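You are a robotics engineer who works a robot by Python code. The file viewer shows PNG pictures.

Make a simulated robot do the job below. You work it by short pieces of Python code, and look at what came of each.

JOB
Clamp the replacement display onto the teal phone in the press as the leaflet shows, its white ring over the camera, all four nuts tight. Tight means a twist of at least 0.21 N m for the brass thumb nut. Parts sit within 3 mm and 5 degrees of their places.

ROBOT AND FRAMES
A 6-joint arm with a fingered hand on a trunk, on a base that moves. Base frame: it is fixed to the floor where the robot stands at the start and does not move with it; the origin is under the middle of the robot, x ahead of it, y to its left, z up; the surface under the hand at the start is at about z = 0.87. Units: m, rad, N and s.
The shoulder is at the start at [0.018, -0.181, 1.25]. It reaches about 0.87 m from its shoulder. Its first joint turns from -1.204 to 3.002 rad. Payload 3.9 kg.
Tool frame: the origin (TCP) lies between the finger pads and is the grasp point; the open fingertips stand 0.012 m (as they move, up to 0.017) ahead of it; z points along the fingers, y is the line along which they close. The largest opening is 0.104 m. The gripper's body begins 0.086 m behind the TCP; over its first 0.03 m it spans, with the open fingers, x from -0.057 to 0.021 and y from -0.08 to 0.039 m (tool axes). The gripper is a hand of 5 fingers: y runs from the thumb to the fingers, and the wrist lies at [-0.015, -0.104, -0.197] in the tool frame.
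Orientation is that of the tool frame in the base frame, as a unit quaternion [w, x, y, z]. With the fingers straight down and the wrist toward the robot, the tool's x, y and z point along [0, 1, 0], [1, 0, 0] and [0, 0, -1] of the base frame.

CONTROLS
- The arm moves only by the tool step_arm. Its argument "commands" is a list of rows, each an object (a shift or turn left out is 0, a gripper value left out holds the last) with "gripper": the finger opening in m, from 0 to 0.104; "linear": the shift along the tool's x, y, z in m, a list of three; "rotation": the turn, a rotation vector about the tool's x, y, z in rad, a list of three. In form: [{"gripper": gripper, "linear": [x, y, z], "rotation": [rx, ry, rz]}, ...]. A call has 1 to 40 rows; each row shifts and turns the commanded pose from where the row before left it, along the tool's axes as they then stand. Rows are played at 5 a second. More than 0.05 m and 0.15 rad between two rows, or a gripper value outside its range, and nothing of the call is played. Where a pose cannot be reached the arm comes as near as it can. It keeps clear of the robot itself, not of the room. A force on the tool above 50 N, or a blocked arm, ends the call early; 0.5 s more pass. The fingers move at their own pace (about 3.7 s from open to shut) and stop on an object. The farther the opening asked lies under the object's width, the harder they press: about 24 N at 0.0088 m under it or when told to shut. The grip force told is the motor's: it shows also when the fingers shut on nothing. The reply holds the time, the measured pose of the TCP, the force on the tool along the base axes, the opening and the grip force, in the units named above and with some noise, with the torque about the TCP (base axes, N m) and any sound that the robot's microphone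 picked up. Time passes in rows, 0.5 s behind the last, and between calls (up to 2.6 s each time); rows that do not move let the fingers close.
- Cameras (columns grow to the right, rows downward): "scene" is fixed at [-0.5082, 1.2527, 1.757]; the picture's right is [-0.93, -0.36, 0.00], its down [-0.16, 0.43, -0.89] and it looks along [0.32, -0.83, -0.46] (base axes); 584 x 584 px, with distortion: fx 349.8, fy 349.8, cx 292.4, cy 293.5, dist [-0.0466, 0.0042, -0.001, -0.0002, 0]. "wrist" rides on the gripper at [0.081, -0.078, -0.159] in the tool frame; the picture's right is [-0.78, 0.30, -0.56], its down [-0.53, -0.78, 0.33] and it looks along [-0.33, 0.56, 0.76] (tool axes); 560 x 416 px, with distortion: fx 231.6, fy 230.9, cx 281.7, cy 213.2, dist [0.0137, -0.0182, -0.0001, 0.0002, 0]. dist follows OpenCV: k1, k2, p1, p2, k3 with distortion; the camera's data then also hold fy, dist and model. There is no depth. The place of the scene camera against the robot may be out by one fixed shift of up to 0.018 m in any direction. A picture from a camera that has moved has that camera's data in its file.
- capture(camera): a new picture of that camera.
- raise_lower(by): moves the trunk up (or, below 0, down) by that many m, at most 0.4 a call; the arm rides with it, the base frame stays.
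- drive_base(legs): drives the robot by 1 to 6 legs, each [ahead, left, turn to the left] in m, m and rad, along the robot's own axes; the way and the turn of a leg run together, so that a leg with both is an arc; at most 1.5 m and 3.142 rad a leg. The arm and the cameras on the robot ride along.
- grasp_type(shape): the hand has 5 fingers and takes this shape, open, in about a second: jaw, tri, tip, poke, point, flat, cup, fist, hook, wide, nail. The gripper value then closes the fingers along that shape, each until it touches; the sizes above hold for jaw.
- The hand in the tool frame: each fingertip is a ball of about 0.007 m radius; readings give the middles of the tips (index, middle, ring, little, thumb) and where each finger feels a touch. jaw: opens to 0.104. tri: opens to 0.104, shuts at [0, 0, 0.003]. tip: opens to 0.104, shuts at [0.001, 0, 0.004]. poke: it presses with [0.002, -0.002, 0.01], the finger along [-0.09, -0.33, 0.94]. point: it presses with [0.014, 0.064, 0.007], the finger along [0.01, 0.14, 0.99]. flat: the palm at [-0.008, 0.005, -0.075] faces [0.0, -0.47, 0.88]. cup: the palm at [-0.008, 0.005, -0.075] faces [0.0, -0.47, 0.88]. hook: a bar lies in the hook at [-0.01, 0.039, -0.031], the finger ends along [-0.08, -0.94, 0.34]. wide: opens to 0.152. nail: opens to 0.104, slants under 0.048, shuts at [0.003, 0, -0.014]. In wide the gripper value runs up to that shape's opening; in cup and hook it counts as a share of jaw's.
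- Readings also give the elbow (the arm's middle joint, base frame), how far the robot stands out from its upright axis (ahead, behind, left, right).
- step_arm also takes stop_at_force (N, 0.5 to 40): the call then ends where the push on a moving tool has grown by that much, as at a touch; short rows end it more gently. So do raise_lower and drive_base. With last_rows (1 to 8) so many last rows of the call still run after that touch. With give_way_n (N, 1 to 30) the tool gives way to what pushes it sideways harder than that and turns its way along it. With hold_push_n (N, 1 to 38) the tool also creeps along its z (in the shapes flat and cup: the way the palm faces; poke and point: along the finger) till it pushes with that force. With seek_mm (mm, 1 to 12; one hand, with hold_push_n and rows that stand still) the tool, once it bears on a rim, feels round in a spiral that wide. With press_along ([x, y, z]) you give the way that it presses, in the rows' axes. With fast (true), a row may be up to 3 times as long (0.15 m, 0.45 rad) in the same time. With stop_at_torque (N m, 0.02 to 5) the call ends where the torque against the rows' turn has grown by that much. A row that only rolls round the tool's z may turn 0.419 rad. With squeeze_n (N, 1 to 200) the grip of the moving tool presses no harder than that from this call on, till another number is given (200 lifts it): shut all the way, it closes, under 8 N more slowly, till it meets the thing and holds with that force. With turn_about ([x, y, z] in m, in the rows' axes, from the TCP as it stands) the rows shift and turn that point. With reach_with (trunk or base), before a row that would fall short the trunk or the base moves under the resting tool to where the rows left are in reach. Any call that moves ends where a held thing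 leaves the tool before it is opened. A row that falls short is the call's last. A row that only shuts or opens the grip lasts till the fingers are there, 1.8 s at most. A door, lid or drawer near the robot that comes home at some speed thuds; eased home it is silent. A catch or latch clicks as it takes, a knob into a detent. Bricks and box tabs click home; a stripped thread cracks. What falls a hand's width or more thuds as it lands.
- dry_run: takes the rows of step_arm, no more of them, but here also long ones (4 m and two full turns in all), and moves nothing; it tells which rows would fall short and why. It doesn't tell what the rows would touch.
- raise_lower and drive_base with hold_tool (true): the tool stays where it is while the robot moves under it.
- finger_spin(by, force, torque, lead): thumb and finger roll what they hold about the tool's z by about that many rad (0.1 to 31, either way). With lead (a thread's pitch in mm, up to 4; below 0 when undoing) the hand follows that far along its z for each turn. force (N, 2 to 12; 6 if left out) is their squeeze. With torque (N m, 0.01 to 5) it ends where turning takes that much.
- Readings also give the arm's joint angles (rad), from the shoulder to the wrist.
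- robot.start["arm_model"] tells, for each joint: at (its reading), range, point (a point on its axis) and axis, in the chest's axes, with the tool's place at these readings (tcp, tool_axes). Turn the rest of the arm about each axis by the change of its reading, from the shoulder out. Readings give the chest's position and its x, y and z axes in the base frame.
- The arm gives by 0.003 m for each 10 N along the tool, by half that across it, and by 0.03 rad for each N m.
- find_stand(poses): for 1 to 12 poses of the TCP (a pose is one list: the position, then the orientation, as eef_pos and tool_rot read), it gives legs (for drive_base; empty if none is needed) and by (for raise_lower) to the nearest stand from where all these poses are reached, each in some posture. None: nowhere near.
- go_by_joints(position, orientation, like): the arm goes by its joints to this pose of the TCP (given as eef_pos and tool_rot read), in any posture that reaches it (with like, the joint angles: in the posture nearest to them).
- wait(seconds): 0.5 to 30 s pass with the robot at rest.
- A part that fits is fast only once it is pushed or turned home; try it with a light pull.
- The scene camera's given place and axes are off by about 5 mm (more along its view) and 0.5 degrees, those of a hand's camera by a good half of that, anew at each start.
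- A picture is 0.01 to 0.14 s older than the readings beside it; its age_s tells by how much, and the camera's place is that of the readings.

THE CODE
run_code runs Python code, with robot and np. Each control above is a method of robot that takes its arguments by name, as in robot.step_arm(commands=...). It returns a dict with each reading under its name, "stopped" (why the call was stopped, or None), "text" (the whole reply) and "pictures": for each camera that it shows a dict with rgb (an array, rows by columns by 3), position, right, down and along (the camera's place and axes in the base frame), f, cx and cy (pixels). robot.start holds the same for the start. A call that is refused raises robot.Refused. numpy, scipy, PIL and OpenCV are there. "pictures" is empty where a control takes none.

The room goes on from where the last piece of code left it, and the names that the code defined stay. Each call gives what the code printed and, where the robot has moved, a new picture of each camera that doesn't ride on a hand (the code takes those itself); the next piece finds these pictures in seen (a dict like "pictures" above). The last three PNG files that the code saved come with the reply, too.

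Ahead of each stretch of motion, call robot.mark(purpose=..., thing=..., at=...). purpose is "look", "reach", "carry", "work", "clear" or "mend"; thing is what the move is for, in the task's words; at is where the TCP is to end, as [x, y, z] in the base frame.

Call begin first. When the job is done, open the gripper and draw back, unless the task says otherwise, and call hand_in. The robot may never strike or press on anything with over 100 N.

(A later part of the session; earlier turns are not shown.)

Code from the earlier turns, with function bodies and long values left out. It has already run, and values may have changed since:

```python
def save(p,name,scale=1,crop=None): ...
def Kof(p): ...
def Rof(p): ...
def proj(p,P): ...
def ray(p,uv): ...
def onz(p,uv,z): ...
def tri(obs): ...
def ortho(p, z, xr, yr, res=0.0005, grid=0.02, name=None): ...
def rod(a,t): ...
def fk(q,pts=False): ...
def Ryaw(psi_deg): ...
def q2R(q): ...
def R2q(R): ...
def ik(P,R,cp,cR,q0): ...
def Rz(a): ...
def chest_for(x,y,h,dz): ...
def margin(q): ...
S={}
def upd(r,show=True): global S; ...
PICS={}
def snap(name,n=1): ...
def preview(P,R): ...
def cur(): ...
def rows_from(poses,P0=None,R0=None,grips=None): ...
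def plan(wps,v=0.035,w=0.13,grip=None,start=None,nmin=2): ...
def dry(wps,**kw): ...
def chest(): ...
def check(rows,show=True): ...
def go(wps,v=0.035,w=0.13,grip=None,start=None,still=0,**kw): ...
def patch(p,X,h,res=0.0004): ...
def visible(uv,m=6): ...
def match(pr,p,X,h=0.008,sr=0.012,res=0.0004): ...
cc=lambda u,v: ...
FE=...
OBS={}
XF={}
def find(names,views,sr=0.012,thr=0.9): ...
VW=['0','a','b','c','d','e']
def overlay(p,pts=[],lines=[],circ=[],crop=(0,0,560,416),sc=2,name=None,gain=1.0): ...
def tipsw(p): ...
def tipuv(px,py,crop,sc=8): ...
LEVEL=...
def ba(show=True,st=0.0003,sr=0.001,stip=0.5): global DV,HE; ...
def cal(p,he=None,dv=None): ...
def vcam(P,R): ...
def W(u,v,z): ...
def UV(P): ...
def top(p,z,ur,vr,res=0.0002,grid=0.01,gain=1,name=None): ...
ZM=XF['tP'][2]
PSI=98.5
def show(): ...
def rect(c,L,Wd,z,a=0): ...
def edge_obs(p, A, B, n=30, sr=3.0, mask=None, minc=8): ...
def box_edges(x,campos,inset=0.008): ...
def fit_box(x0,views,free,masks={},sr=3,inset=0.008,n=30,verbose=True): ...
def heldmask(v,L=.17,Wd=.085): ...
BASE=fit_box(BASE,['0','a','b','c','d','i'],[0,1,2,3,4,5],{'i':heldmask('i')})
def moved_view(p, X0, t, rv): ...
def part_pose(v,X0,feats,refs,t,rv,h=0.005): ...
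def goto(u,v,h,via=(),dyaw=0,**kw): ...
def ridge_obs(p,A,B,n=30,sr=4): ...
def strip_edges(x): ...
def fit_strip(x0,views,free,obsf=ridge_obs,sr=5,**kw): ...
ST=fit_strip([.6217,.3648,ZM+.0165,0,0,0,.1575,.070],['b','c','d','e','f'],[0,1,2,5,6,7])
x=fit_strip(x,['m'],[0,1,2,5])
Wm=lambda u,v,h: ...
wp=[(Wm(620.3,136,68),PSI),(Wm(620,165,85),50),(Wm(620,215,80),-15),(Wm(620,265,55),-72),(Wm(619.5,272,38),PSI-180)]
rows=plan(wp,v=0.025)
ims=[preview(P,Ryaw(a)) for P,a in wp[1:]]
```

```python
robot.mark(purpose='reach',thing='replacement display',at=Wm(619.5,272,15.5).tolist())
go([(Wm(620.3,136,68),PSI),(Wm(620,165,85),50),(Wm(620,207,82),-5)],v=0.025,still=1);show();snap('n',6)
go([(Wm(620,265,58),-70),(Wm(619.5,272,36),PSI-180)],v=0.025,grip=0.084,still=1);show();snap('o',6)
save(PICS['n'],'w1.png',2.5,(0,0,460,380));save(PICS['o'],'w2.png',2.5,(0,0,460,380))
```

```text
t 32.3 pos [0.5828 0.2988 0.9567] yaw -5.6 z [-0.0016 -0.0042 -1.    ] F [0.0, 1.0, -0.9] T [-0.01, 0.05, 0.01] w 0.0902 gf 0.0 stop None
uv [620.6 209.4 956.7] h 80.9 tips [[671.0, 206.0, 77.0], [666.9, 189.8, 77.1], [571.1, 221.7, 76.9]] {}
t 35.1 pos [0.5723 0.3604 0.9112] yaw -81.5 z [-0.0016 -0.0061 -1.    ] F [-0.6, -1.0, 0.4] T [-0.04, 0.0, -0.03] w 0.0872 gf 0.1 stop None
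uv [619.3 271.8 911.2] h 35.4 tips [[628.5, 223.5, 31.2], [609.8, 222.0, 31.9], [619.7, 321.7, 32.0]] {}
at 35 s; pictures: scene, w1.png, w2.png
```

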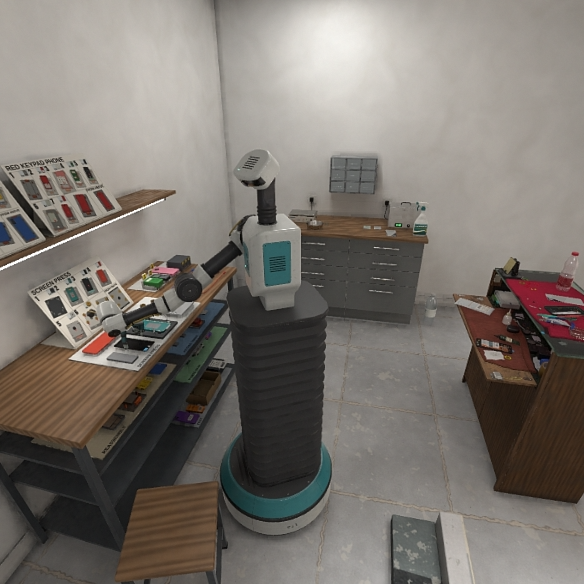

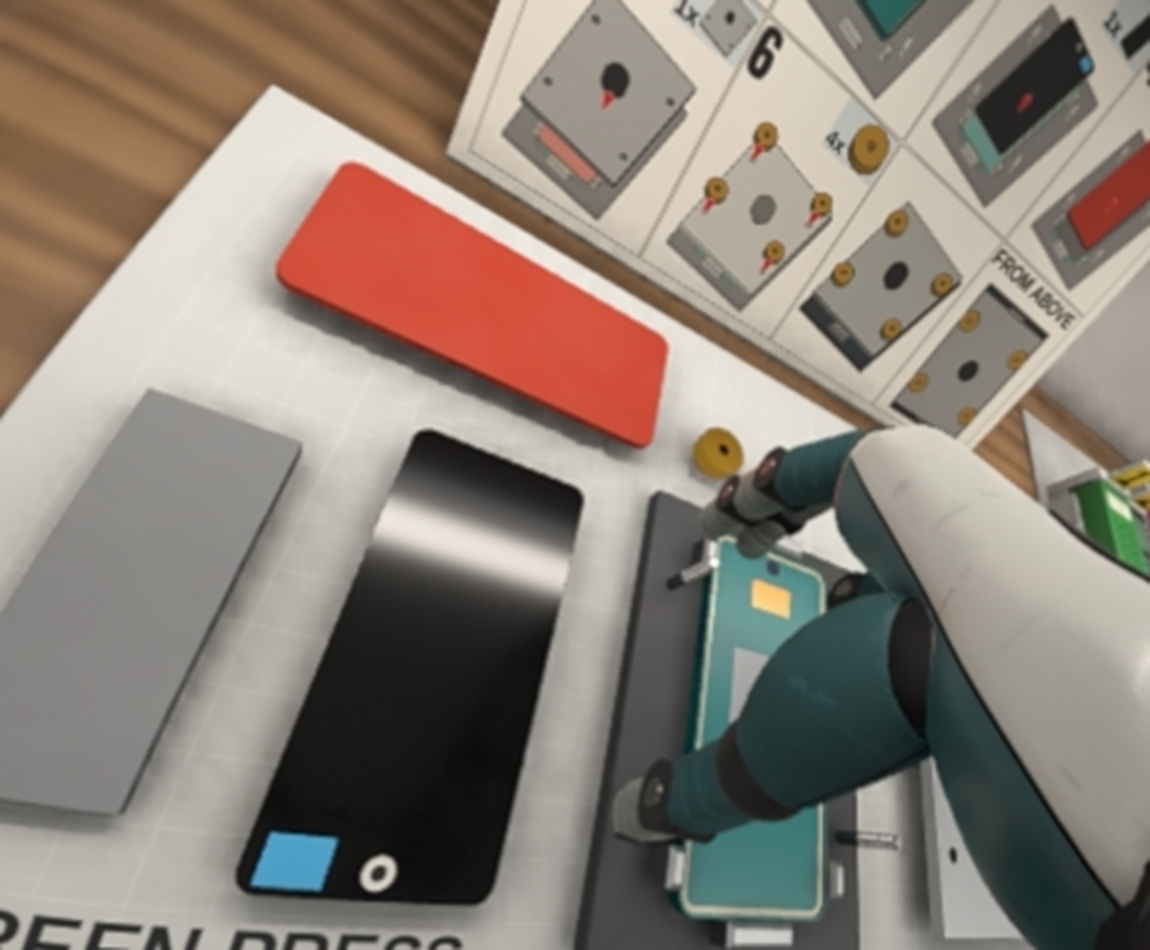

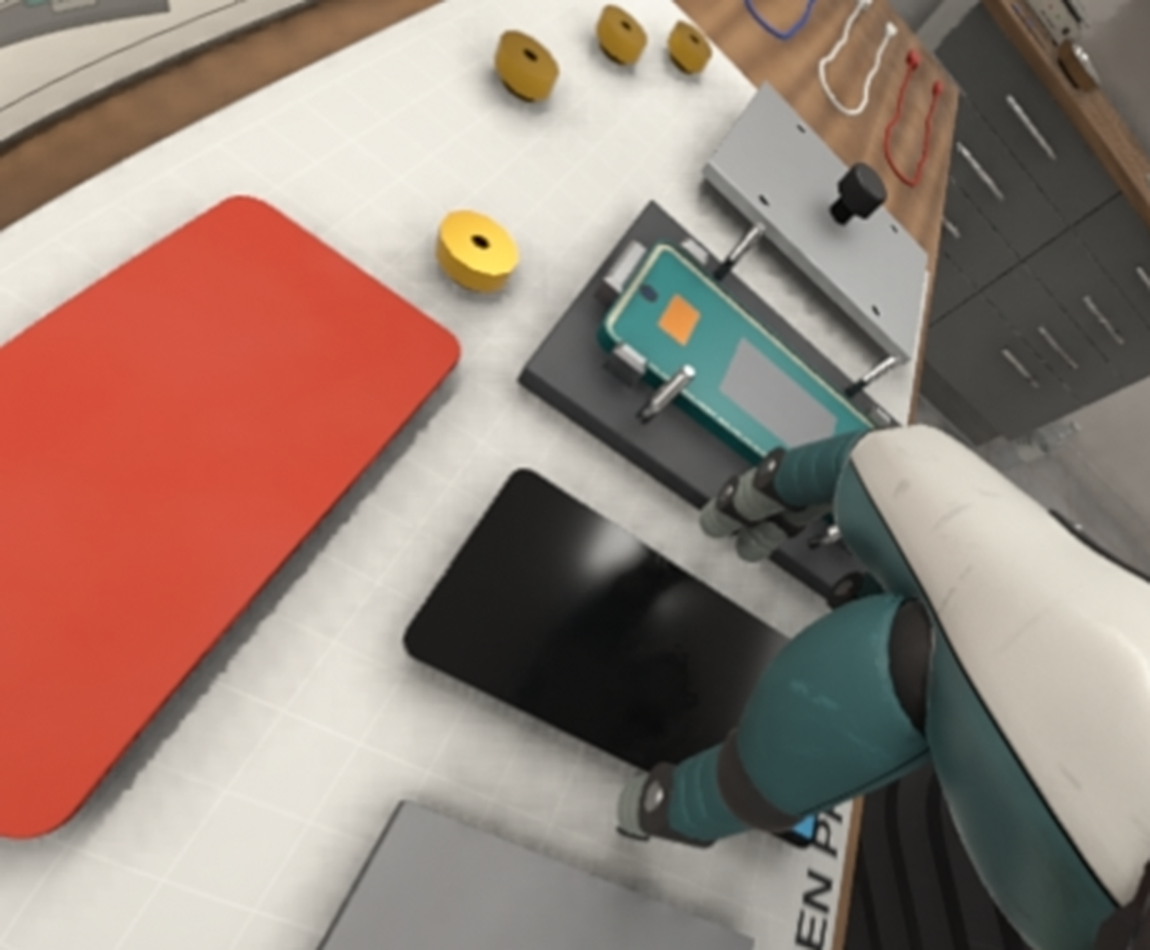

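```python
co=lambda u,v:((u+.5)/2.5-.5,(v+.5)/2.5-.5)
FE.update({'Por':('o',co(679,319),ZM+.019),'Pcam':('o',co(649,292),ZM+.019),'Pg2':('o',co(720,388),ZM+.019),'Pg3':('o',co(744,338),ZM+.019),'Pg4':('o',co(838,418),ZM+.019)})
OBS_old={k:dict(v) for k,v in OBS.items()}
find(['Por','Pcam','Pg2','Pg3','Pg4'],['m','n','o'],0.005)
find(['n1','n2','n3','n4','mat2','mat3','tP','tE2','tS2','tN'],VW+['f','i','n','o'],0.005)
for k in('pc1','pc2','pc3','pad1','pad2','gd1','gd2','gd3'):OBS.pop(k,None)
LEVEL['ph2']=['Pg2','Pg3','Pg4']
ba(stip=50,show=False);print(XF['tP'])
ba(stip=1.0)
```

```text
avg HE [ 0.0002 -0.0022  0.0014 -0.0006 -0.      0.0008] sd [0.0017 0.0011 0.0024 0.001  0.0009 0.0009] cost 34.8 [0.48, 0.37, 0.66, 0.24, 0.05]
   0 [ 0.1 -0.1  0.  -0.2 -0.3 -0.4]
   a [ 0.2 -0.1 -0.2  0.3 -1.  -0. ]
   b [-0.2 -0.4 -0.1 -1.7  0.2  0.1]
   c [-0.2 -0.1  0.1 -0.2  0.9  0. ]
   d [-0.2 -0.2  0.2 -0.2  0.3  0.5]
   e [-0.5  0.4 -0.1  0.6  0.2 -0.5]
   f [ 0.1  0.4  0.1 -0.1  0.  -0.7]
   i [ 0.2  0.1  0.   0.2 -0.1 -0.5]
   n [-0.  -0.2  0.1  0.5 -0.3  1.4]
   o [ 0.4  0.2 -0.2  0.3  0.2  0.3]
[0.4737 0.3696 0.8811]
avg HE [-0.0022 -0.0008  0.0047 -0.0006  0.      0.0009] sd [0.0004 0.0003 0.0006 0.001  0.0009 0.0009] cost 36.4 [0.48, 0.72, 0.66, 0.24, 0.42]
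   0 [ 0.1 -0.1  0.  -0.2 -0.3 -0.4]
   a [ 0.2 -0.1 -0.2  0.3 -1.  -0. ]
   b [-0.2 -0.4 -0.1 -1.7  0.2  0.1]
   c [-0.2 -0.1  0.1 -0.2  0.9  0.1]
   d [-0.2 -0.2  0.2 -0.2  0.3  0.5]
   e [-0.5  0.4 -0.1  0.6  0.2 -0.5]
   f [ 0.2  0.4  0.1 -0.   0.  -0.7]
   i [ 0.3  0.1  0.   0.2 -0.1 -0.5]
   n [-0.1 -0.2  0.1  0.5 -0.3  1.4]
   o [ 0.3  0.2 -0.2  0.3  0.2  0.2]
mat1 [0.4438 0.4832 0.8767] {'c': [-0.0, -0.1], 'a': [0.0, 0.2], 'b': [0.0, 0.1], 'd': [0.1, 0.0], 'e': [0.1, -0.1]}
mat2 [0.7696 0.5337 0.8768] {'c': [0.1, 0.2], 'a': [-0.0, 0.2], 'b': [0.1, 0.2], 'n': [-0.2, -0.1]}
tS [0.4592 0.4585 0.8768] {'c': [-0.0, -0.0], 'a': [0.2, -0.0], 'b': [-0.1, -0.0], 'd': [0.0, 0.0], 'e': [-0.0, 0.0]}
tR [0.4635 0.4322 0.8768] {'c': [-0.0, -0.0], 'a': [0.1, -0.2], 'b': [-0.1, 0.0], 'd': [-0.0, 0.0], 'e': [0.0, 0.0]}
tE [0.467  0.4083 0.8768] {'c': [-0.0, 0.0], 'b': [-0.0, -0.1], 'd': [0.0, -0.0], 'e': [-0.0, 0.0]}
tN [0.4694 0.3929 0.8769] {'c': [-0.1, 0.0], 'a': [-0.1, -0.1], 'b': [-0.1, 0.0], 'd': [-0.1, 0.0], 'e': [-0.1, 0.0], 'f': [0.1, 0.0], 'i': [0.1, -0.0], 'n': [-0.0, -0.1], 'o': [-0.0, 0.0]}
tP [0.4736 0.3696 0.8768] {'c': [0.0, 0.0], 'a': [0.1, 0.1], 'b': [0.0, -0.0], 'd': [-0.0, 0.0], 'e': [-0.0, -0.0], 'f': [0.1, -0.0], 'i': [0.0, 0.0], 'n': [-0.0, 0.0]}
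tE2 [0.4772 0.3436 0.8768] {'c': [0.0, 0.0], 'b': [0.0, -0.0], 'd': [-0.0, 0.0], 'e': [0.0, -0.0], 'f': [-0.0, -0.0], 'i': [-0.0, 0.0], 'n': [0.1, -0.0]}
tS2 [0.4805 0.3188 0.8768] {'c': [0.0, -0.0], 'a': [-0.1, -0.2], 'b': [0.1, -0.0], 'd': [-0.1, -0.0], 'e': [0.0, -0.0], 'f': [-0.1, 0.0], 'i': [-0.0, 0.0], 'n': [0.1, -0.0]}
g1 [0.5172 0.4644 0.894 ] {'c': [-0.1, 0.0], 'b': [-0.0, 0.1], 'd': [0.0, 0.0], 'e': [0.1, -0.1]}
g2 [0.5817 0.4754 0.8941] {'c': [0.1, 0.1], 'b': [0.0, -0.0], 'd': [-0.0, -0.0], 'e': [-0.0, -0.0]}
g3 [0.5877 0.4356 0.8941] {'c': [-0.0, 0.0], 'd': [0.0, -0.0]}
g4 [0.5237 0.4256 0.894 ] {'c': [0.1, -0.1], 'a': [0.1, -0.0], 'b': [0.0, 0.0], 'd': [0.1, -0.1], 'e': [-0.2, -0.0]}
or [0.6145 0.4606 0.8926] {'c': [-0.0, 0.0], 'd': [0.0, -0.0]}
cam [0.6317 0.4631 0.8933] {'c': [0.0, -0.0], 'b': [-0.1, -0.0], 'd': [0.0, 0.1]}
blue [0.5054 0.3676 0.8892] {'c': [0.0, -0.0], 'a': [-0.2, 0.1], 'b': [-0.0, -0.0], 'd': [0.0, 0.0], 'e': [0.0, 0.1]}
ring [0.5    0.3519 0.8892] {'c': [-0.0, -0.0], 'b': [0.1, -0.0], 'd': [0.0, 0.0], 'e': [-0.0, -0.0]}
n1 [0.7182 0.2777 0.8933] {'c': [-0.0, -0.0], '0': [0.0, -0.1], 'd': [0.0, -0.1], 'n': [0.2, 0.3], 'o': [-0.1, 0.0]}
n2 [0.7761 0.169  0.8933] {'c': [0.0, -0.1], '0': [-0.0, 0.1], 'a': [0.0, 0.0], 'b': [0.1, 0.1], 'o': [-0.0, 0.0]}
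n3 [0.7735 0.0803 0.8933] {'0': [-0.0, 0.0], 'a': [0.1, -0.0], 'o': [-0.0, 0.0]}
n4 [0.7536 0.0248 0.8933] {'0': [0.0, -0.1], 'o': [0.0, 0.0]}
mat3 [ 0.8485 -0.0206  0.8768] {'0': [0.1, 0.0], 'a': [-0.1, -0.0]}
Por [0.6483 0.232  0.8965] {'o': [0.0, -0.1], 'n': [-0.1, 0.0]}
at 35 s; pictures: none, as the robot has not moved
```

```python
ZM=0.8768
BASE=fit_box([.6205,.133,0,.19,.1354,ZM+.012,ZM],['b','c','d','i','n','o'],[0,1,2,3,4,5],{'i':heldmask('i')})
ST=fit_strip([.6205,.3635,ZM+.0172,0,0,0,.1568,.070],['b','c','d','e','f'],[0,1,2,5,6,7])
x=ST.copy();x[:3]=[.6205,.133,ZM+.0192];PHN=fit_strip(x,['n','o'],[0,1,2,5],sr=3)
D0=fit_box([.6195,.274,0,.159,.0715,ZM+.0122,ZM+.010],['b','c','d','e','f'],[0,1,2,3,4])
D1=D0.copy();D1[1]-=.0025;D1=fit_box(D1,['n','o'],[0,1,2,3,4],sr=5)
PAD=fit_box([.771,.293,0,.072,.158,ZM+.014,ZM+.010],['b','c','d','n','o'],[0,1,2,3,4,5],sr=8)
PAD=fit_box(PAD,['b','c','d','n','o'],[0,1,2,3,4,5,6],sr=3)
save(np.hstack([top(cal(k),ZM+0.012,(.53,.83),(.21,.39),0.00033) for k in 'no']),'o2.png')
overlay(cal('o'),crop=(165,0,385,180),sc=5.5,name='w1.png');
```

```text
u 620.1 v 132.9 a 0.08 L 189.7 W 135.3 ht 11.4 hb 0.0 [('b', 0, 14, 0.01), ('b', 1, 5, 0.37), ('b', 2, 30, 0.0), ('b', 3, 8, 0.06), ('c', 0, 13, -0.12), ('c', 1, 24, 0.06), ('c', 2, 30, 0.5), ('c', 3, 21, -0.25), ('d', 0, 11, 0.01), ('d', 1, 7, -0.0), ('d', 2, 30, 0.12), ('i', 0, 6, 0.26), ('i', 1, 30, -0.13), ('i', 3, 30, 0.0), ('n', 0, 7, -0.12), ('n', 1, 30, 0.12), ('n', 2, 30, -0.37), ('n', 3, 10, 0.31), ('o', 0, 30, 0.01), ('o', 2, 25, -0.63), ('o', 3, 28, -0.0)]
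['b', 'c', 'd', 'e', 'f'] u 620.0 v 363.5 h 17.3 rot [0.   0.   0.11] L W [156.6  70. ] [(1, 40, 0.0), (2, 39, 0.12), (3, 40, 0.0), (0, 5, -0.01), (1, 40, 0.0), (2, 40, -0.0), (3, 40, 0.12), (0, 18, -0.01), (1, 40, 0.0), (2, 40, 0.0), (3, 40, 0.0), (1, 40, -0.12), (2, 37, -0.13), (3, 27, -0.12), (0, 3, 0.12), (1, 40, 0.13), (2, 32, -0.12), (3, 24, 0.0)]
['n', 'o'] u 620.3 v 133.3 h 19.6 rot [ 0.    0.   -0.02] L W [156.6  70. ] [(0, 14, -0.24), (1, 40, 0.25), (2, 25, -0.13), (3, 13, 0.12), (0, 40, -0.24), (2, 18, -0.38), (3, 37, 0.13)]
u 618.6 v 274.4 a -0.06 L 158.4 W 71.6 ht 12.2 hb 10.0 [('b', 0, 30, -0.13), ('b', 1, 21, -0.0), ('b', 2, 29, -0.0), ('b', 3, 28, 0.13), ('c', 0, 30, -0.0), ('c', 1, 23, -0.0), ('c', 2, 30, -0.0), ('c', 3, 30, 0.25), ('d', 0, 23, -0.0), ('d', 1, 24, -0.0), ('d', 2, 30, -0.0), ('d', 3, 25, -0.0), ('e', 0, 23, -0.01), ('e', 1, 30, -0.01), ('e', 2, 19, 0.0), ('e', 3, 12, -0.36), ('f', 0, 14, 0.24), ('f', 1, 30, 0.12), ('f', 2, 22, 0.06)]
u 618.6 v 272.5 a -0.18 L 158.4 W 71.5 ht 12.2 hb 10.0 [('n', 0, 30, -0.25), ('n', 1, 30, -0.0), ('n', 2, 30, 0.23), ('n', 3, 30, 0.01), ('o', 0, 30, 0.13), ('o', 1, 3, -1.38), ('o', 2, 19, -0.64), ('o', 3, 24, -0.06)]
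u 770.8 v 291.1 a 0.05 L 70.9 W 161.6 ht 15.0 hb 10.0 [('b', 0, 30, 0.13), ('b', 1, 30, 0.25), ('b', 2, 30, 0.12), ('b', 3, 30, 0.25), ('c', 0, 24, 0.13), ('c', 1, 30, 0.25), ('c', 2, 30, -0.12), ('c', 3, 30, 0.0), ('d', 0, 6, 0.13), ('d', 1, 13, -0.13), ('d', 2, 27, 0.0), ('d', 3, 30, -0.25), ('n', 0, 30, -0.12), ('n', 1, 30, -0.32), ('n', 2, 30, 0.0), ('n', 3, 30, 0.25), ('o', 0, 14, 0.02), ('o', 3, 30, -0.13)]
u 768.9 v 291.0 a 0.11 L 74.8 W 161.8 ht 14.8 hb 15.5 [('b', 0, 30, 0.1), ('b', 1, 30, -0.18), ('b', 2, 30, 0.13), ('b', 3, 30, 0.37), ('c', 0, 24, 0.11), ('c', 1, 30, 0.09), ('c', 2, 30, -0.06), ('c', 3, 30, -0.28), ('d', 0, 6, 0.13), ('d', 1, 14, 0.12), ('d', 2, 27, 0.0), ('d', 3, 30, -0.11), ('n', 0, 30, -0.25), ('n', 1, 30, -0.0), ('n', 2, 30, 0.01), ('n', 3, 30, 0.37), ('o', 0, 14, 0.02), ('o', 1, 30, 0.04), ('o', 3, 30, -0.12)]
at 35 s; pictures: o2.png, w1.png
```

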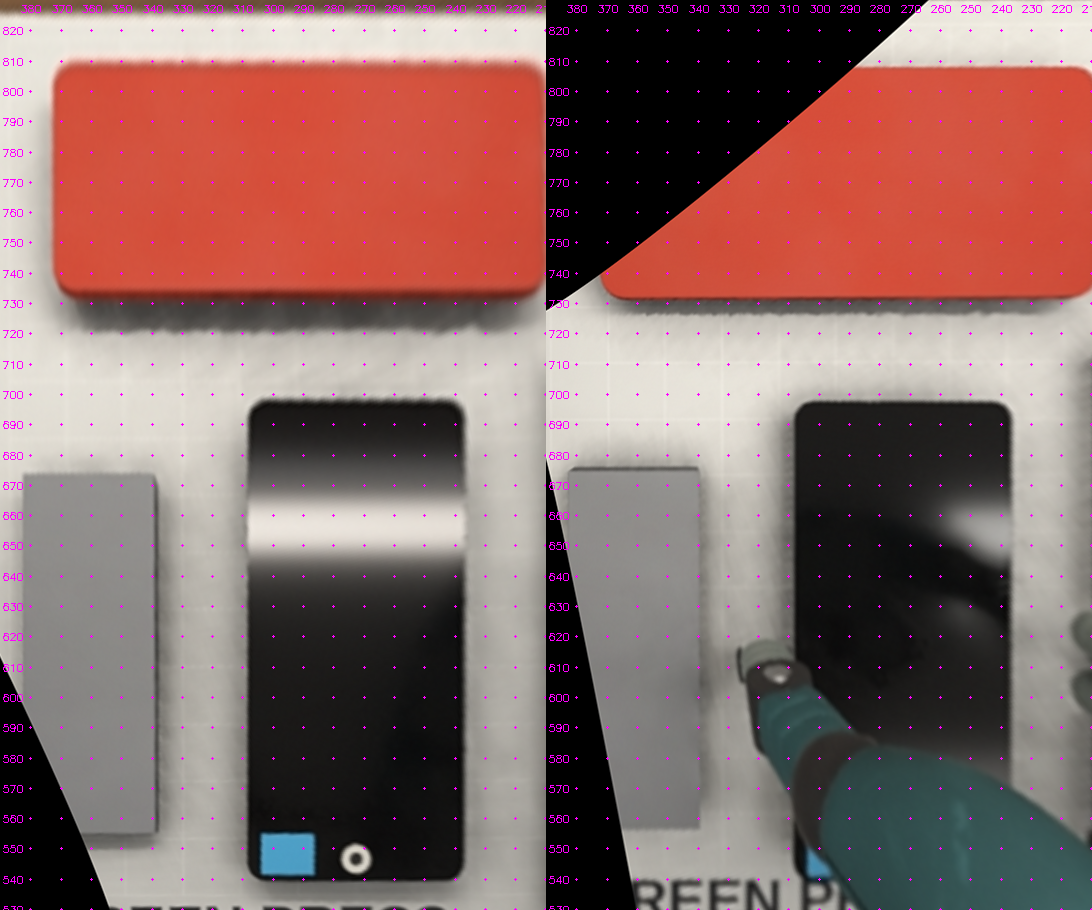

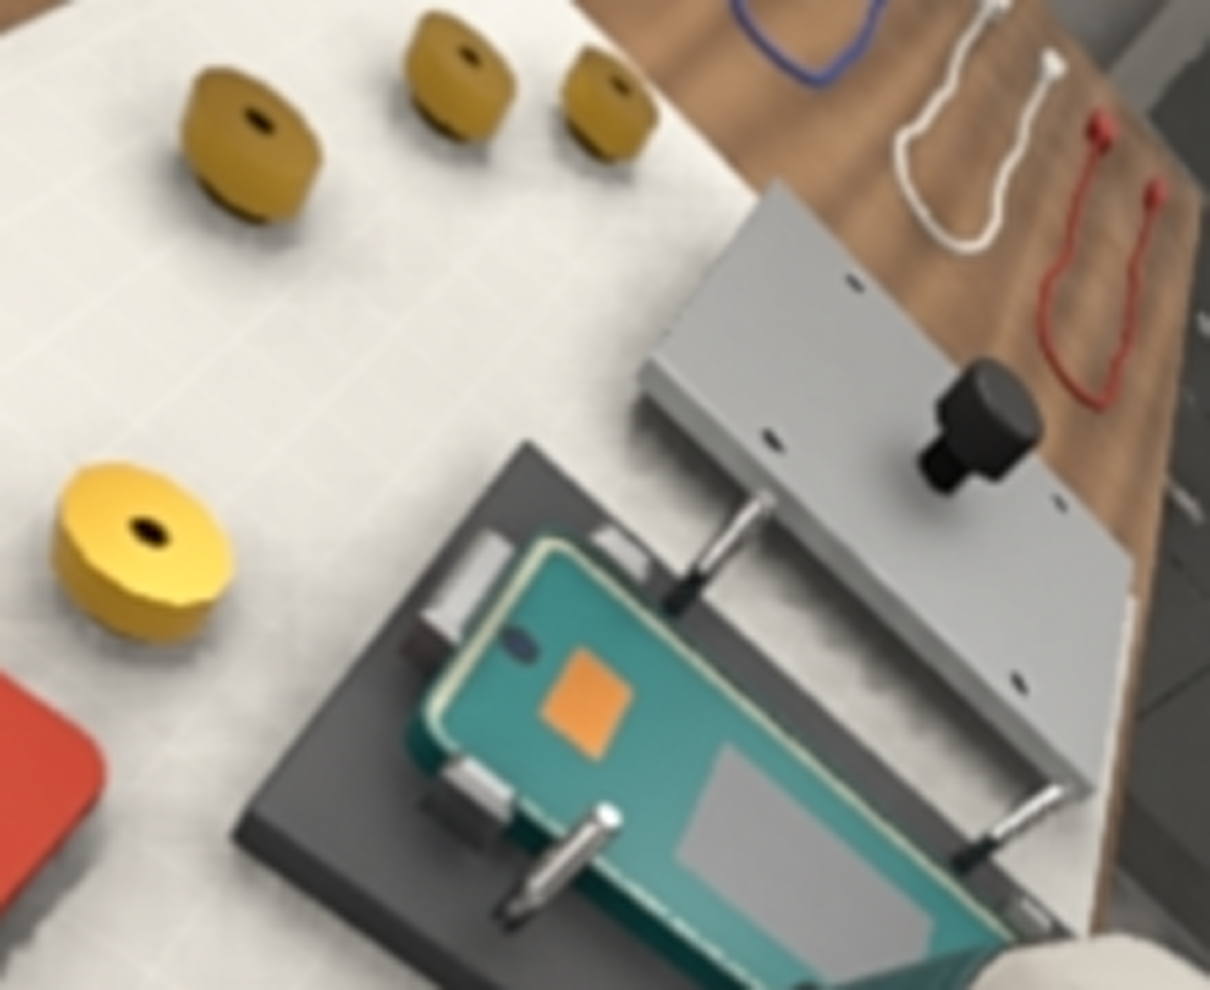

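```python
goto(618.6,272.5,15.3,sp=0.007,stop_at_force=4,still=1);print(S['joint angles'])
```

```text
t 36.4 pos [0.5722 0.3603 0.8917] yaw -81.4 z [-0.0015 -0.0061 -1.    ] F [0.2, -0.6, -0.2] T [-0.02, 0.0, -0.02] w 0.0872 gf 0.0 stop None
uv [619.2 271.8 891.7] h 14.9 tips [[628.4, 223.5, 10.8], [609.8, 221.9, 11.4], [619.5, 321.6, 11.5]] {}
[0.949, -0.168, 0.0, 0.297, -0.595, -1.686, 2.304]
at 36 s; pictures: scene
```

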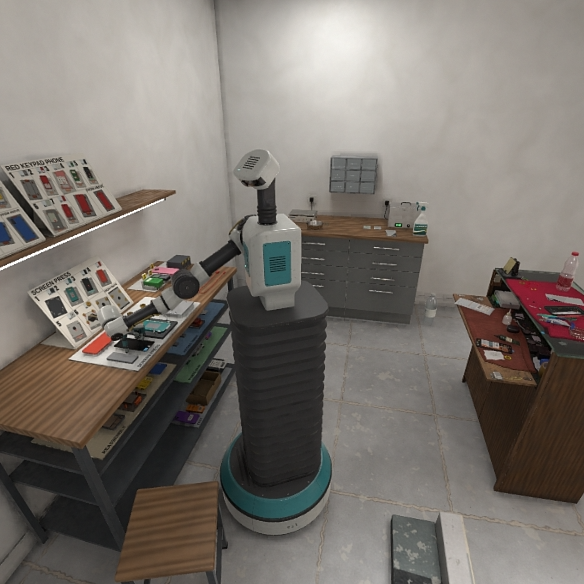

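```python
upd(robot.step_arm(commands=[{'gripper':0.061},{},{}],squeeze_n=7));show();print(S['fingertips'])
snap('p',6);p=cal('p')
def eobs(p,A,B,n,sr): return edge_obs(p,A,B,n,sr)
xd=fit_strip([.6186,.2725,ZM+.0115,0,0,0,.1584,.0715],['p'],[0,1,5],obsf=eobs,sr=5)
overlay(p,lines=[np.linspace(a,b,10) for a,b in strip_edges(xd)],crop=(90,140,370,380),sc=4,name='w1.png',gain=1.2);
```

```text
t 38.1 pos [0.5727 0.3602 0.8913] yaw -81.4 z [-0.0015 -0.0061 -1.    ] F [0.5, 0.9, -0.2] T [0.01, 0.01, 0.02] w 0.0694 gf 7.0 stop None
uv [619.7 271.6 891.3] h 14.5 tips [[629.2, 231.4, 10.4], [611.1, 231.5, 10.8], [619.7, 315.3, 11.0]] {'mean force': [0.05, 0.11, -0.09], 'touch': [[0.0088, 0.0345, 0.0043], [-0.0094, 0.0352, 0.0039], None, None, [0.0005, -0.036, 0.0026]]}
[[0.0095, 0.0402, 0.0043], [-0.0086, 0.0401, 0.004], [-0.025, -0.0068, -0.0633], [-0.0365, -0.0072, -0.0688], [0.0001, -0.0437, 0.0032]]
['p'] u 618.8 v 272.8 h 11.5 rot [ 0.    0.   -0.45] L W [158.4  71.5] [(0, 40, -0.01), (1, 9, -1.26), (2, 24, 0.13), (3, 28, -0.25)]
at 38 s; pictures: scene, w1.png
```

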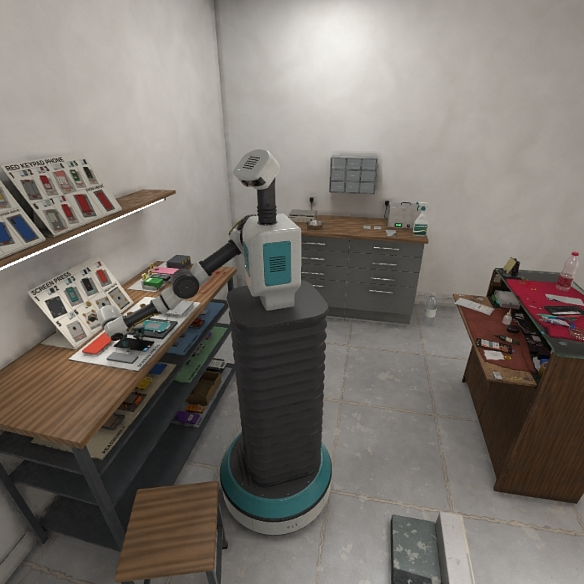

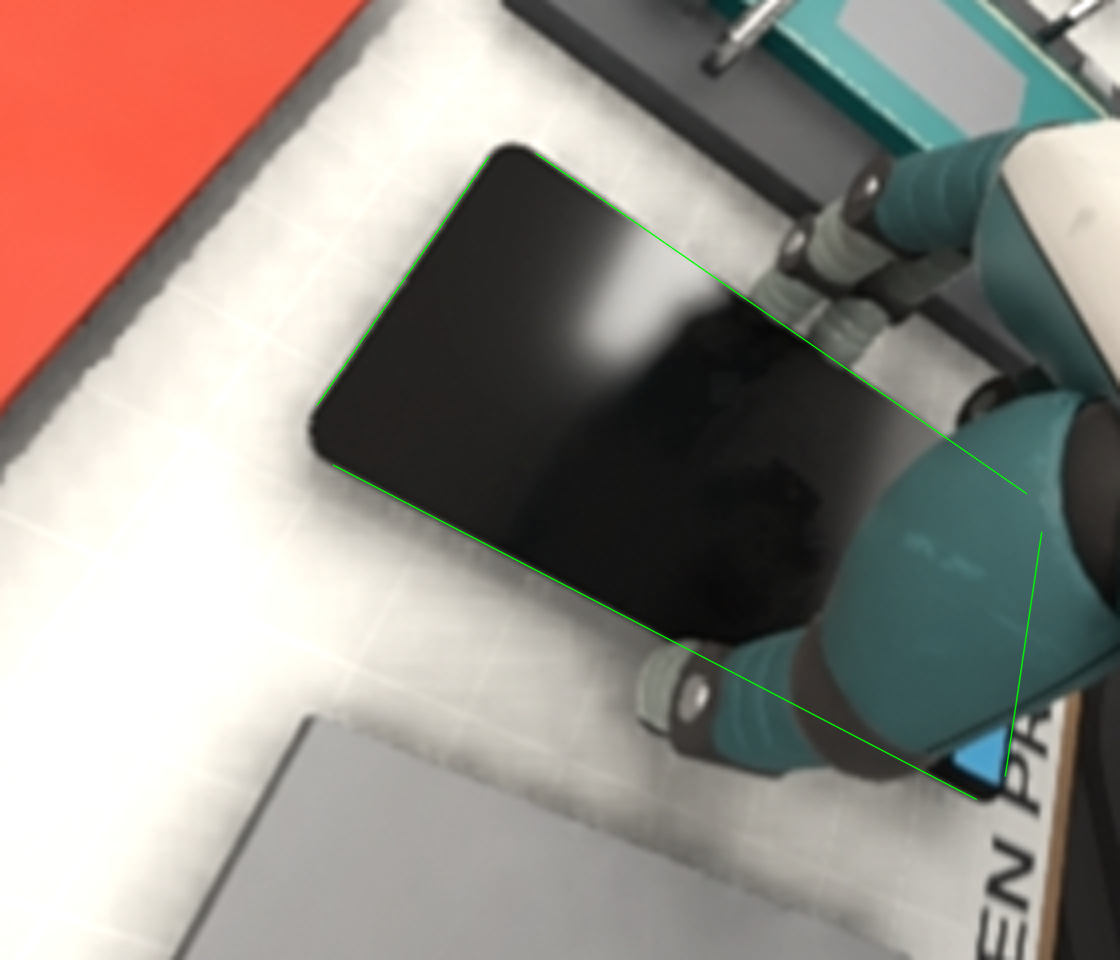

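```python
robot.mark(purpose='carry',thing='replacement display',at=Wm(619.3,134.3,24).tolist())
go([(Wm(619.7,271.6,38),PSI-180),(Wm(620,268,62),-70),(Wm(620,215,84),-5),(Wm(620,160,84),60),(Wm(619.3,134.3,70),99.0)],v=0.02,w=0.12,still=1);show()
snap('q',6);p=cal('q');u=UV(p['tcp'])
xd=fit_strip([u[0]+.0009,u[1]-.0012,u[2]-.003,0,0,0,.1584,.0715],['q'],[0,1,5],obsf=eobs,sr=4)
bi=fit_box(BASE,['q'],[0,1,2],{'q':heldmask('q')})
overlay(p,lines=[np.linspace(a,b,10) for a,b in strip_edges(xd)],crop=(60,140,370,416),sc=3.6,name='w1.png',gain=1.3);
```

```text
t 44.5 pos [0.592  0.2241 0.9479] yaw 99.3 z [-0.0045  0.0057 -1.    ] F [-0.1, -0.3, 0.2] T [0.02, 0.03, -0.01] w 0.0686 gf 8.1 stop None
uv [618.6 134.1 947.9] h 71.1 tips [[610.0, 174.8, 67.3], [626.7, 174.4, 67.3], [619.1, 90.5, 67.6]] {'touch': [[0.0082, 0.0351, 0.0038], [-0.0078, 0.0351, 0.0038], None, None, [-0.0002, -0.0374, 0.0029]]}
['q'] u 620.0 v 132.3 h 68.1 rot [ 0.    0.   -0.18] L W [158.4  71.5] [(1, 40, 0.0), (2, 30, 0.76), (3, 25, -0.13)]
u 619.5 v 133.2 a 0.11 L 189.7 W 135.3 ht 11.4 hb 0.0 [('q', 0, 6, -0.37), ('q', 1, 30, 0.01), ('q', 3, 30, -0.0)]
at 45 s; pictures: scene, w1.png
```

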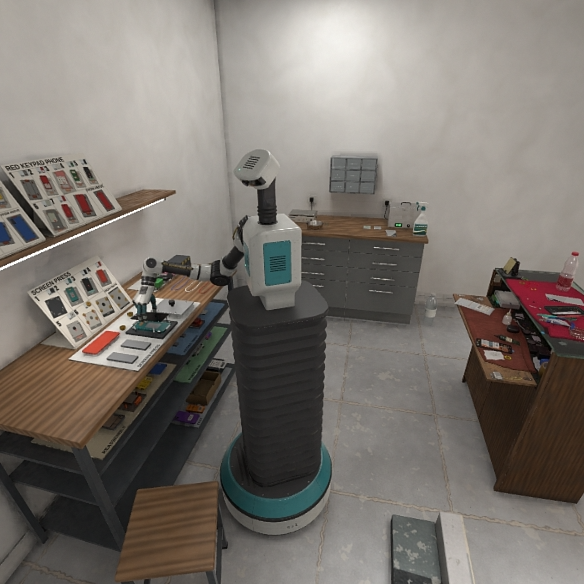

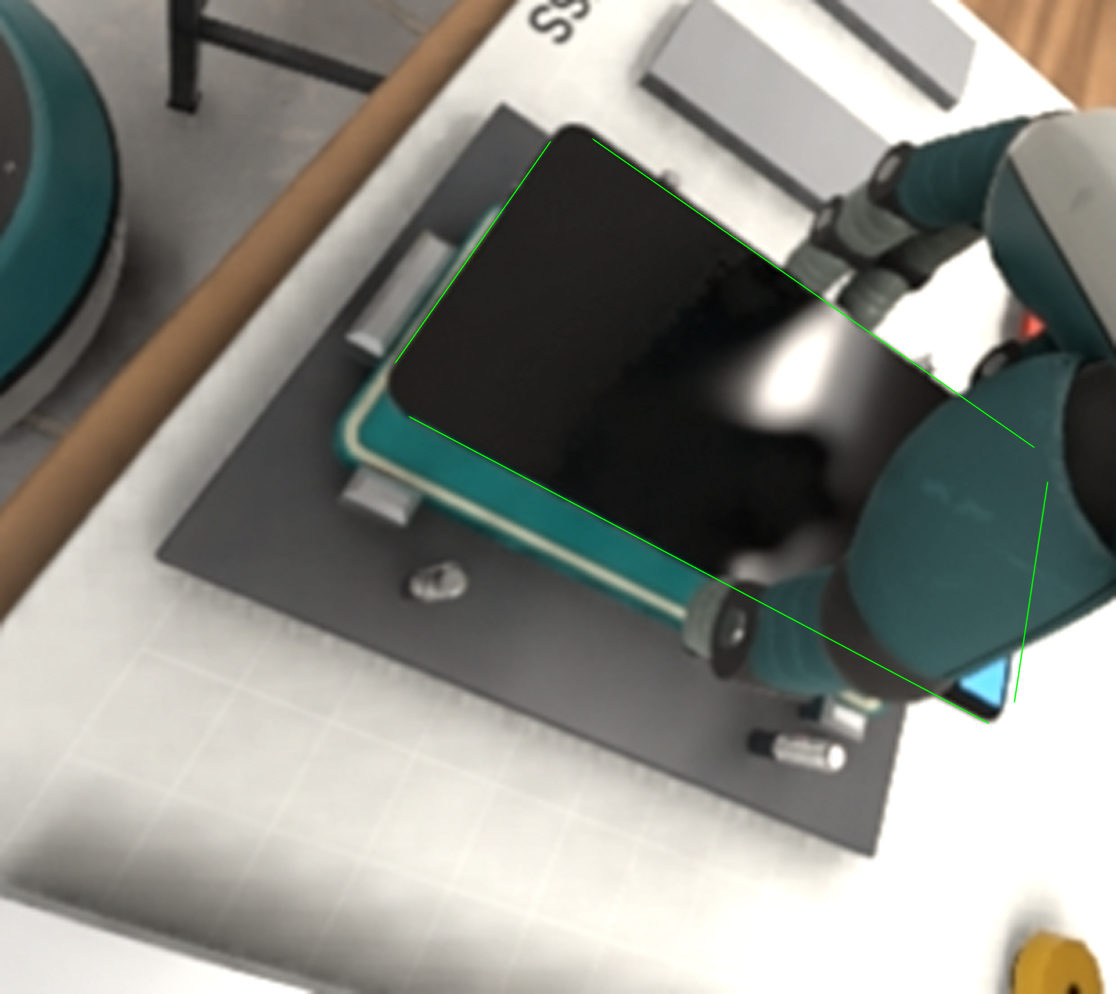

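```python
x=xd.copy();x[4]=0.03;xd=fit_strip(x,['q'],[0,1,3,4,5],obsf=eobs,sr=3)
goto(618.3,134.9,31,via=[(618.3,134.9,55)],sp=0.012,still=1)
snap('r',6);p=cal('r');u=UV(p['tcp'])
x=xd.copy();x[:3]=[u[0]+.001,u[1]-.0015,u[2]-.003];xd=fit_strip(x,['r'],[0,1,3,4,5],obsf=eobs,sr=3)
bi=fit_box(BASE,['r'],[0,1,2],{'r':heldmask('r')})
overlay(p,lines=[np.linspace(a,b,10) for a,b in strip_edges(xd)],crop=(60,140,370,416),sc=3.6,name='w1.png',gain=1.3);
```

```text
['q'] u 620.0 v 132.4 h 68.1 rot [1.01 1.55 0.06] L W [158.4  71.5] [(0, 9, -0.12), (1, 40, -0.0), (2, 30, 0.0), (3, 24, -0.02)]
t 45.8 pos [0.5922 0.2244 0.907 ] yaw 99.2 z [-0.0045  0.0057 -1.    ] F [-0.3, 0.0, -0.3] T [-0.01, 0.01, 0.01] w 0.0686 gf 7.1 stop None
uv [618.9 134.4 907. ] h 30.2 tips [[610.4, 175.1, 26.4], [627.0, 174.6, 26.4], [619.3, 90.7, 26.7]] {'touch': [[0.0079, 0.0343, 0.0033], [-0.008, 0.0354, 0.0038], None, None, [0.0, -0.0367, 0.0036]]}
['r'] u 619.6 v 131.7 h 27.2 rot [ 3.51 -0.77 -1.98] L W [158.4  71.5] [(0, 11, 0.04), (1, 35, -0.03), (2, 29, -0.01), (3, 24, 0.09)]
u 620.1 v 133.3 a 0.08 L 189.7 W 135.3 ht 11.4 hb 0.0 [('r', 0, 4, 0.88), ('r', 1, 30, 0.01), ('r', 2, 16, -0.39), ('r', 3, 29, -0.0)]
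at 46 s; pictures: scene, w1.png
```

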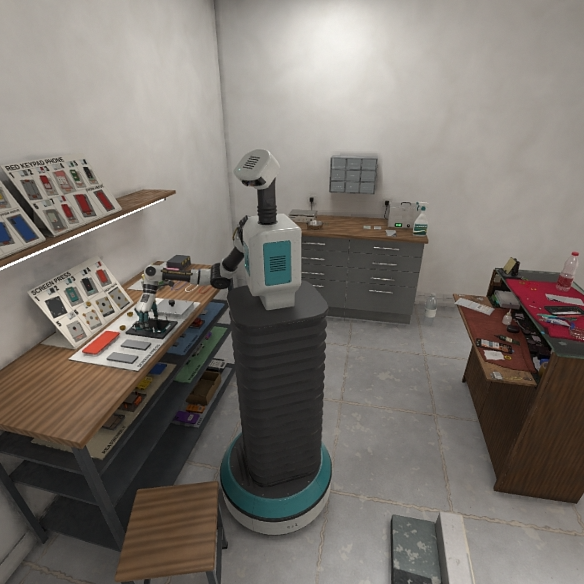

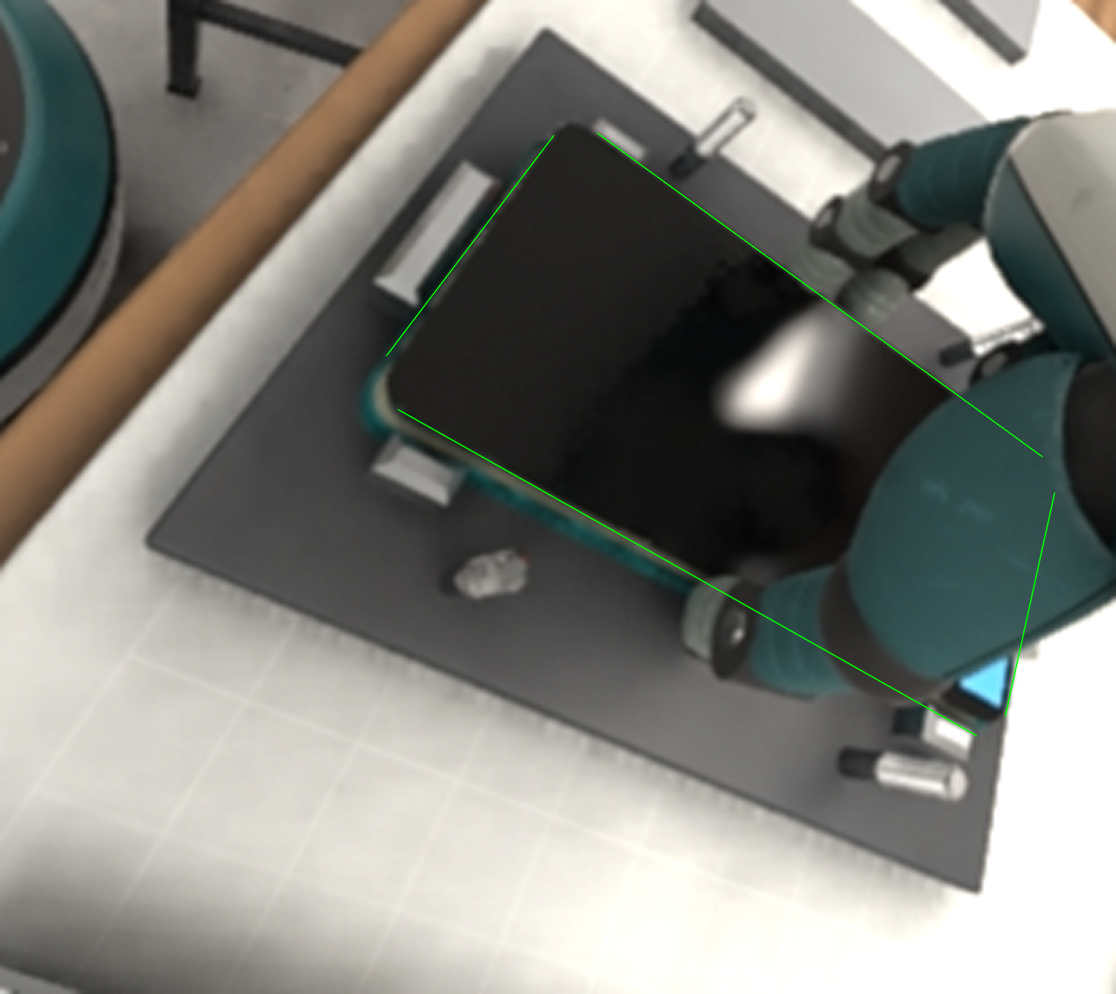

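```python
goto(618.8,135.0,24.3,sp=0.002,stop_at_force=3,still=1)
snap('s',6)
bi=fit_box(BASE,['s'],[0,1,2],{'s':heldmask('s')})
overlay(cal('s'),crop=(60,140,370,416),sc=3.6,name='w1.png',gain=1.3);
top(cal('s'),ZM+0.021,(.51,.73),(.05,.21),0.00022,gain=1.8,name='o3.png');
```

```text
t 47.1 pos [0.5927 0.224  0.9058] yaw 99.2 z [-0.0023  0.0038 -1.    ] F [-0.2, -0.1, 0.0] T [-0.05, 0.0, 0.0] w 0.0689 gf 6.9 stop stopped in row 4: the force on the tool changed by as much as was asked; the commanded pose now lies on the row's line, as far along as the tool got
uv [619.3 133.9 905.8] h 29.0 tips [[611.1, 173.2, 25.5], [627.4, 174.1, 25.2], [619.7, 90.2, 25.6]] {'touch': [[0.0077, 0.035, 0.0042], [-0.008, 0.0353, 0.0034], None, None, [0.0002, -0.037, 0.0039]]}
u 619.7 v 132.5 a 0.08 L 189.7 W 135.3 ht 11.4 hb 0.0 [('s', 0, 4, -0.56), ('s', 1, 30, 0.01), ('s', 2, 17, 0.37), ('s', 3, 30, -0.07)]
at 47 s; pictures: scene, w1.png, o3.png
```

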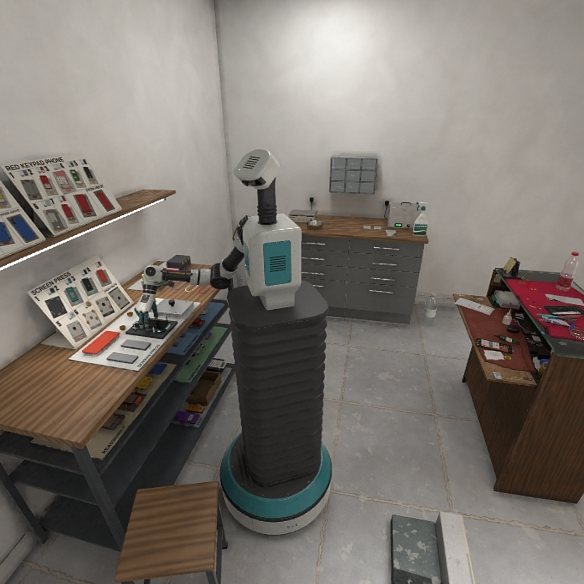

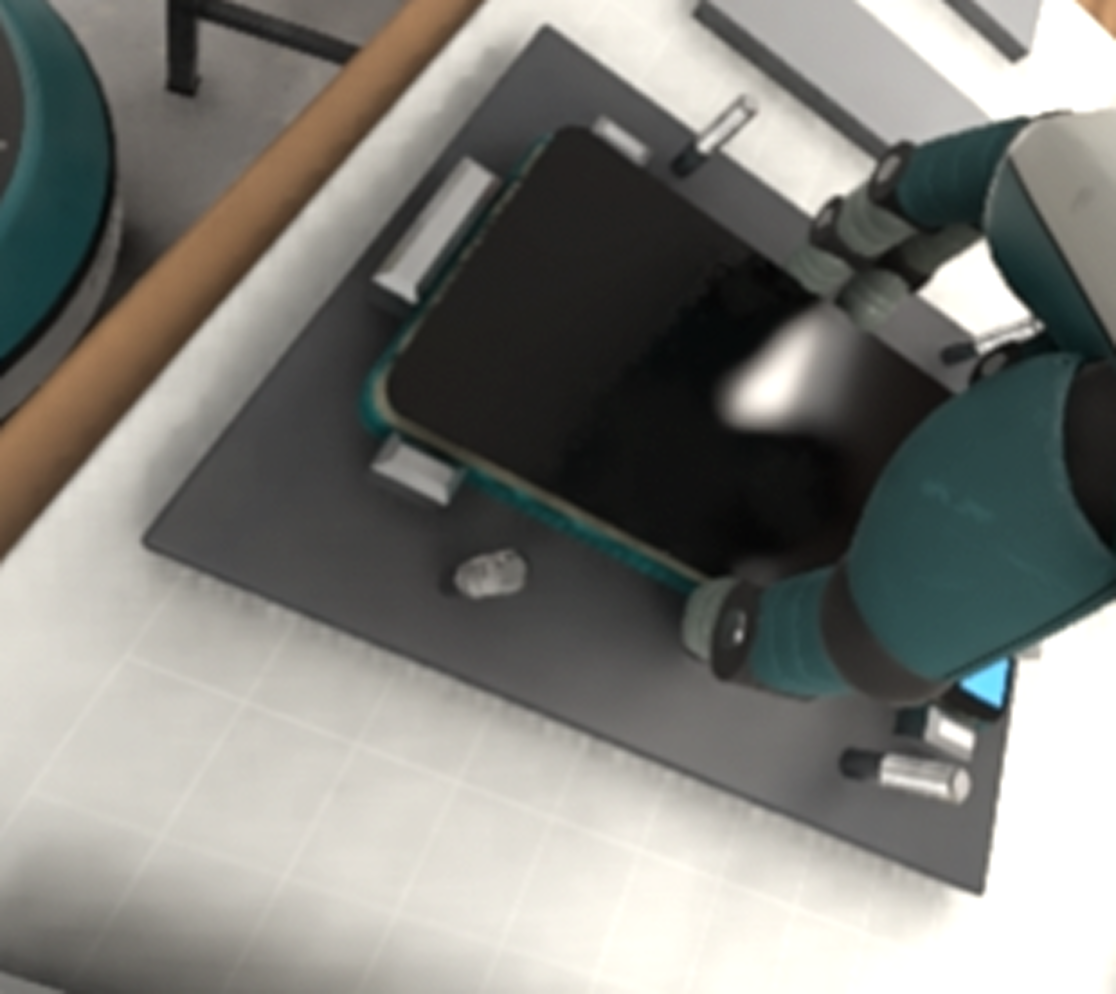

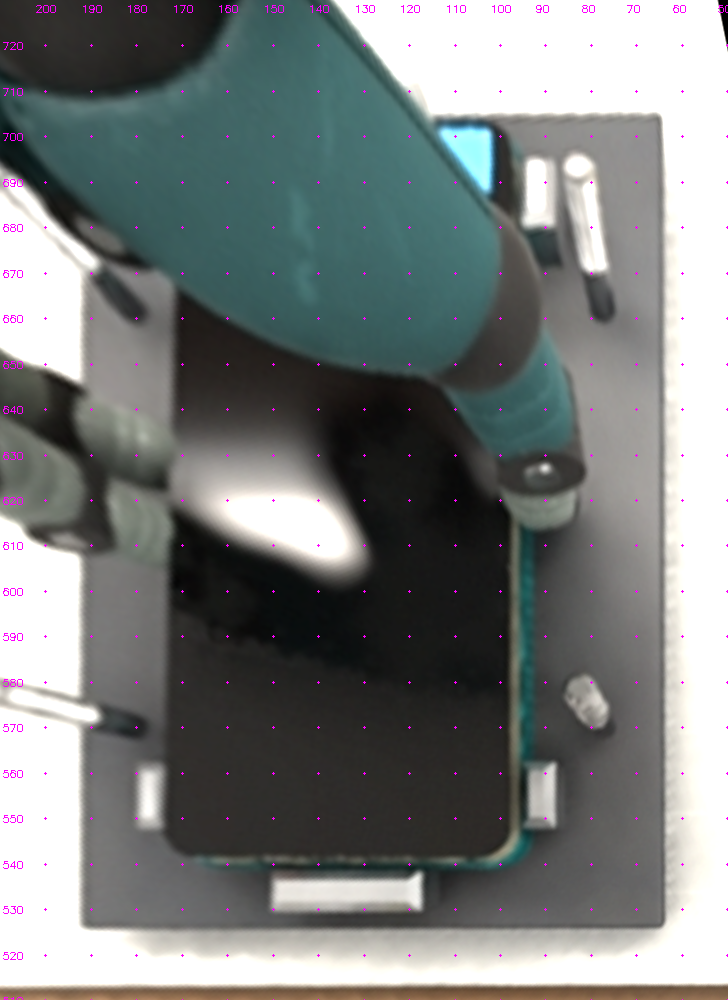

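```python
P,R=cur()
rows=rows_from([(P+W(-.0007,.0003,0),R)])+[{},{'gripper':0.074},{'gripper':0.084},{}]
upd(robot.step_arm(commands=rows));show()
snap('t',8)
bi=fit_box(BASE,['t'],[0,1,2],{'t':heldmask('t')})
overlay(cal('t'),crop=(60,140,370,416),sc=3.6,name='w1.png',gain=1.3);
top(cal('t'),ZM+0.021,(.51,.73),(.05,.21),0.00022,gain=1.8,name='o3.png');
```

```text
t 49.1 pos [0.5922 0.2249 0.9059] yaw 99.2 z [-0.0045  0.0057 -1.    ] F [-0.3, 1.2, 0.0] T [-0.02, -0.01, -0.02] w 0.0843 gf 0.1 stop None
uv [618.9 134.9 905.9] h 29.1 tips [[610.0, 183.0, 25.7], [625.9, 183.6, 25.4], [620.3, 84.7, 26.8]] {'mean force': [0.07, -0.18, 0.26]}
u 619.7 v 132.8 a 0.03 L 189.7 W 135.3 ht 11.4 hb 0.0 [('t', 0, 4, -0.31), ('t', 1, 30, 0.01), ('t', 2, 16, 0.38), ('t', 3, 29, -0.0)]
at 49 s; pictures: scene, w1.png, o3.png
```

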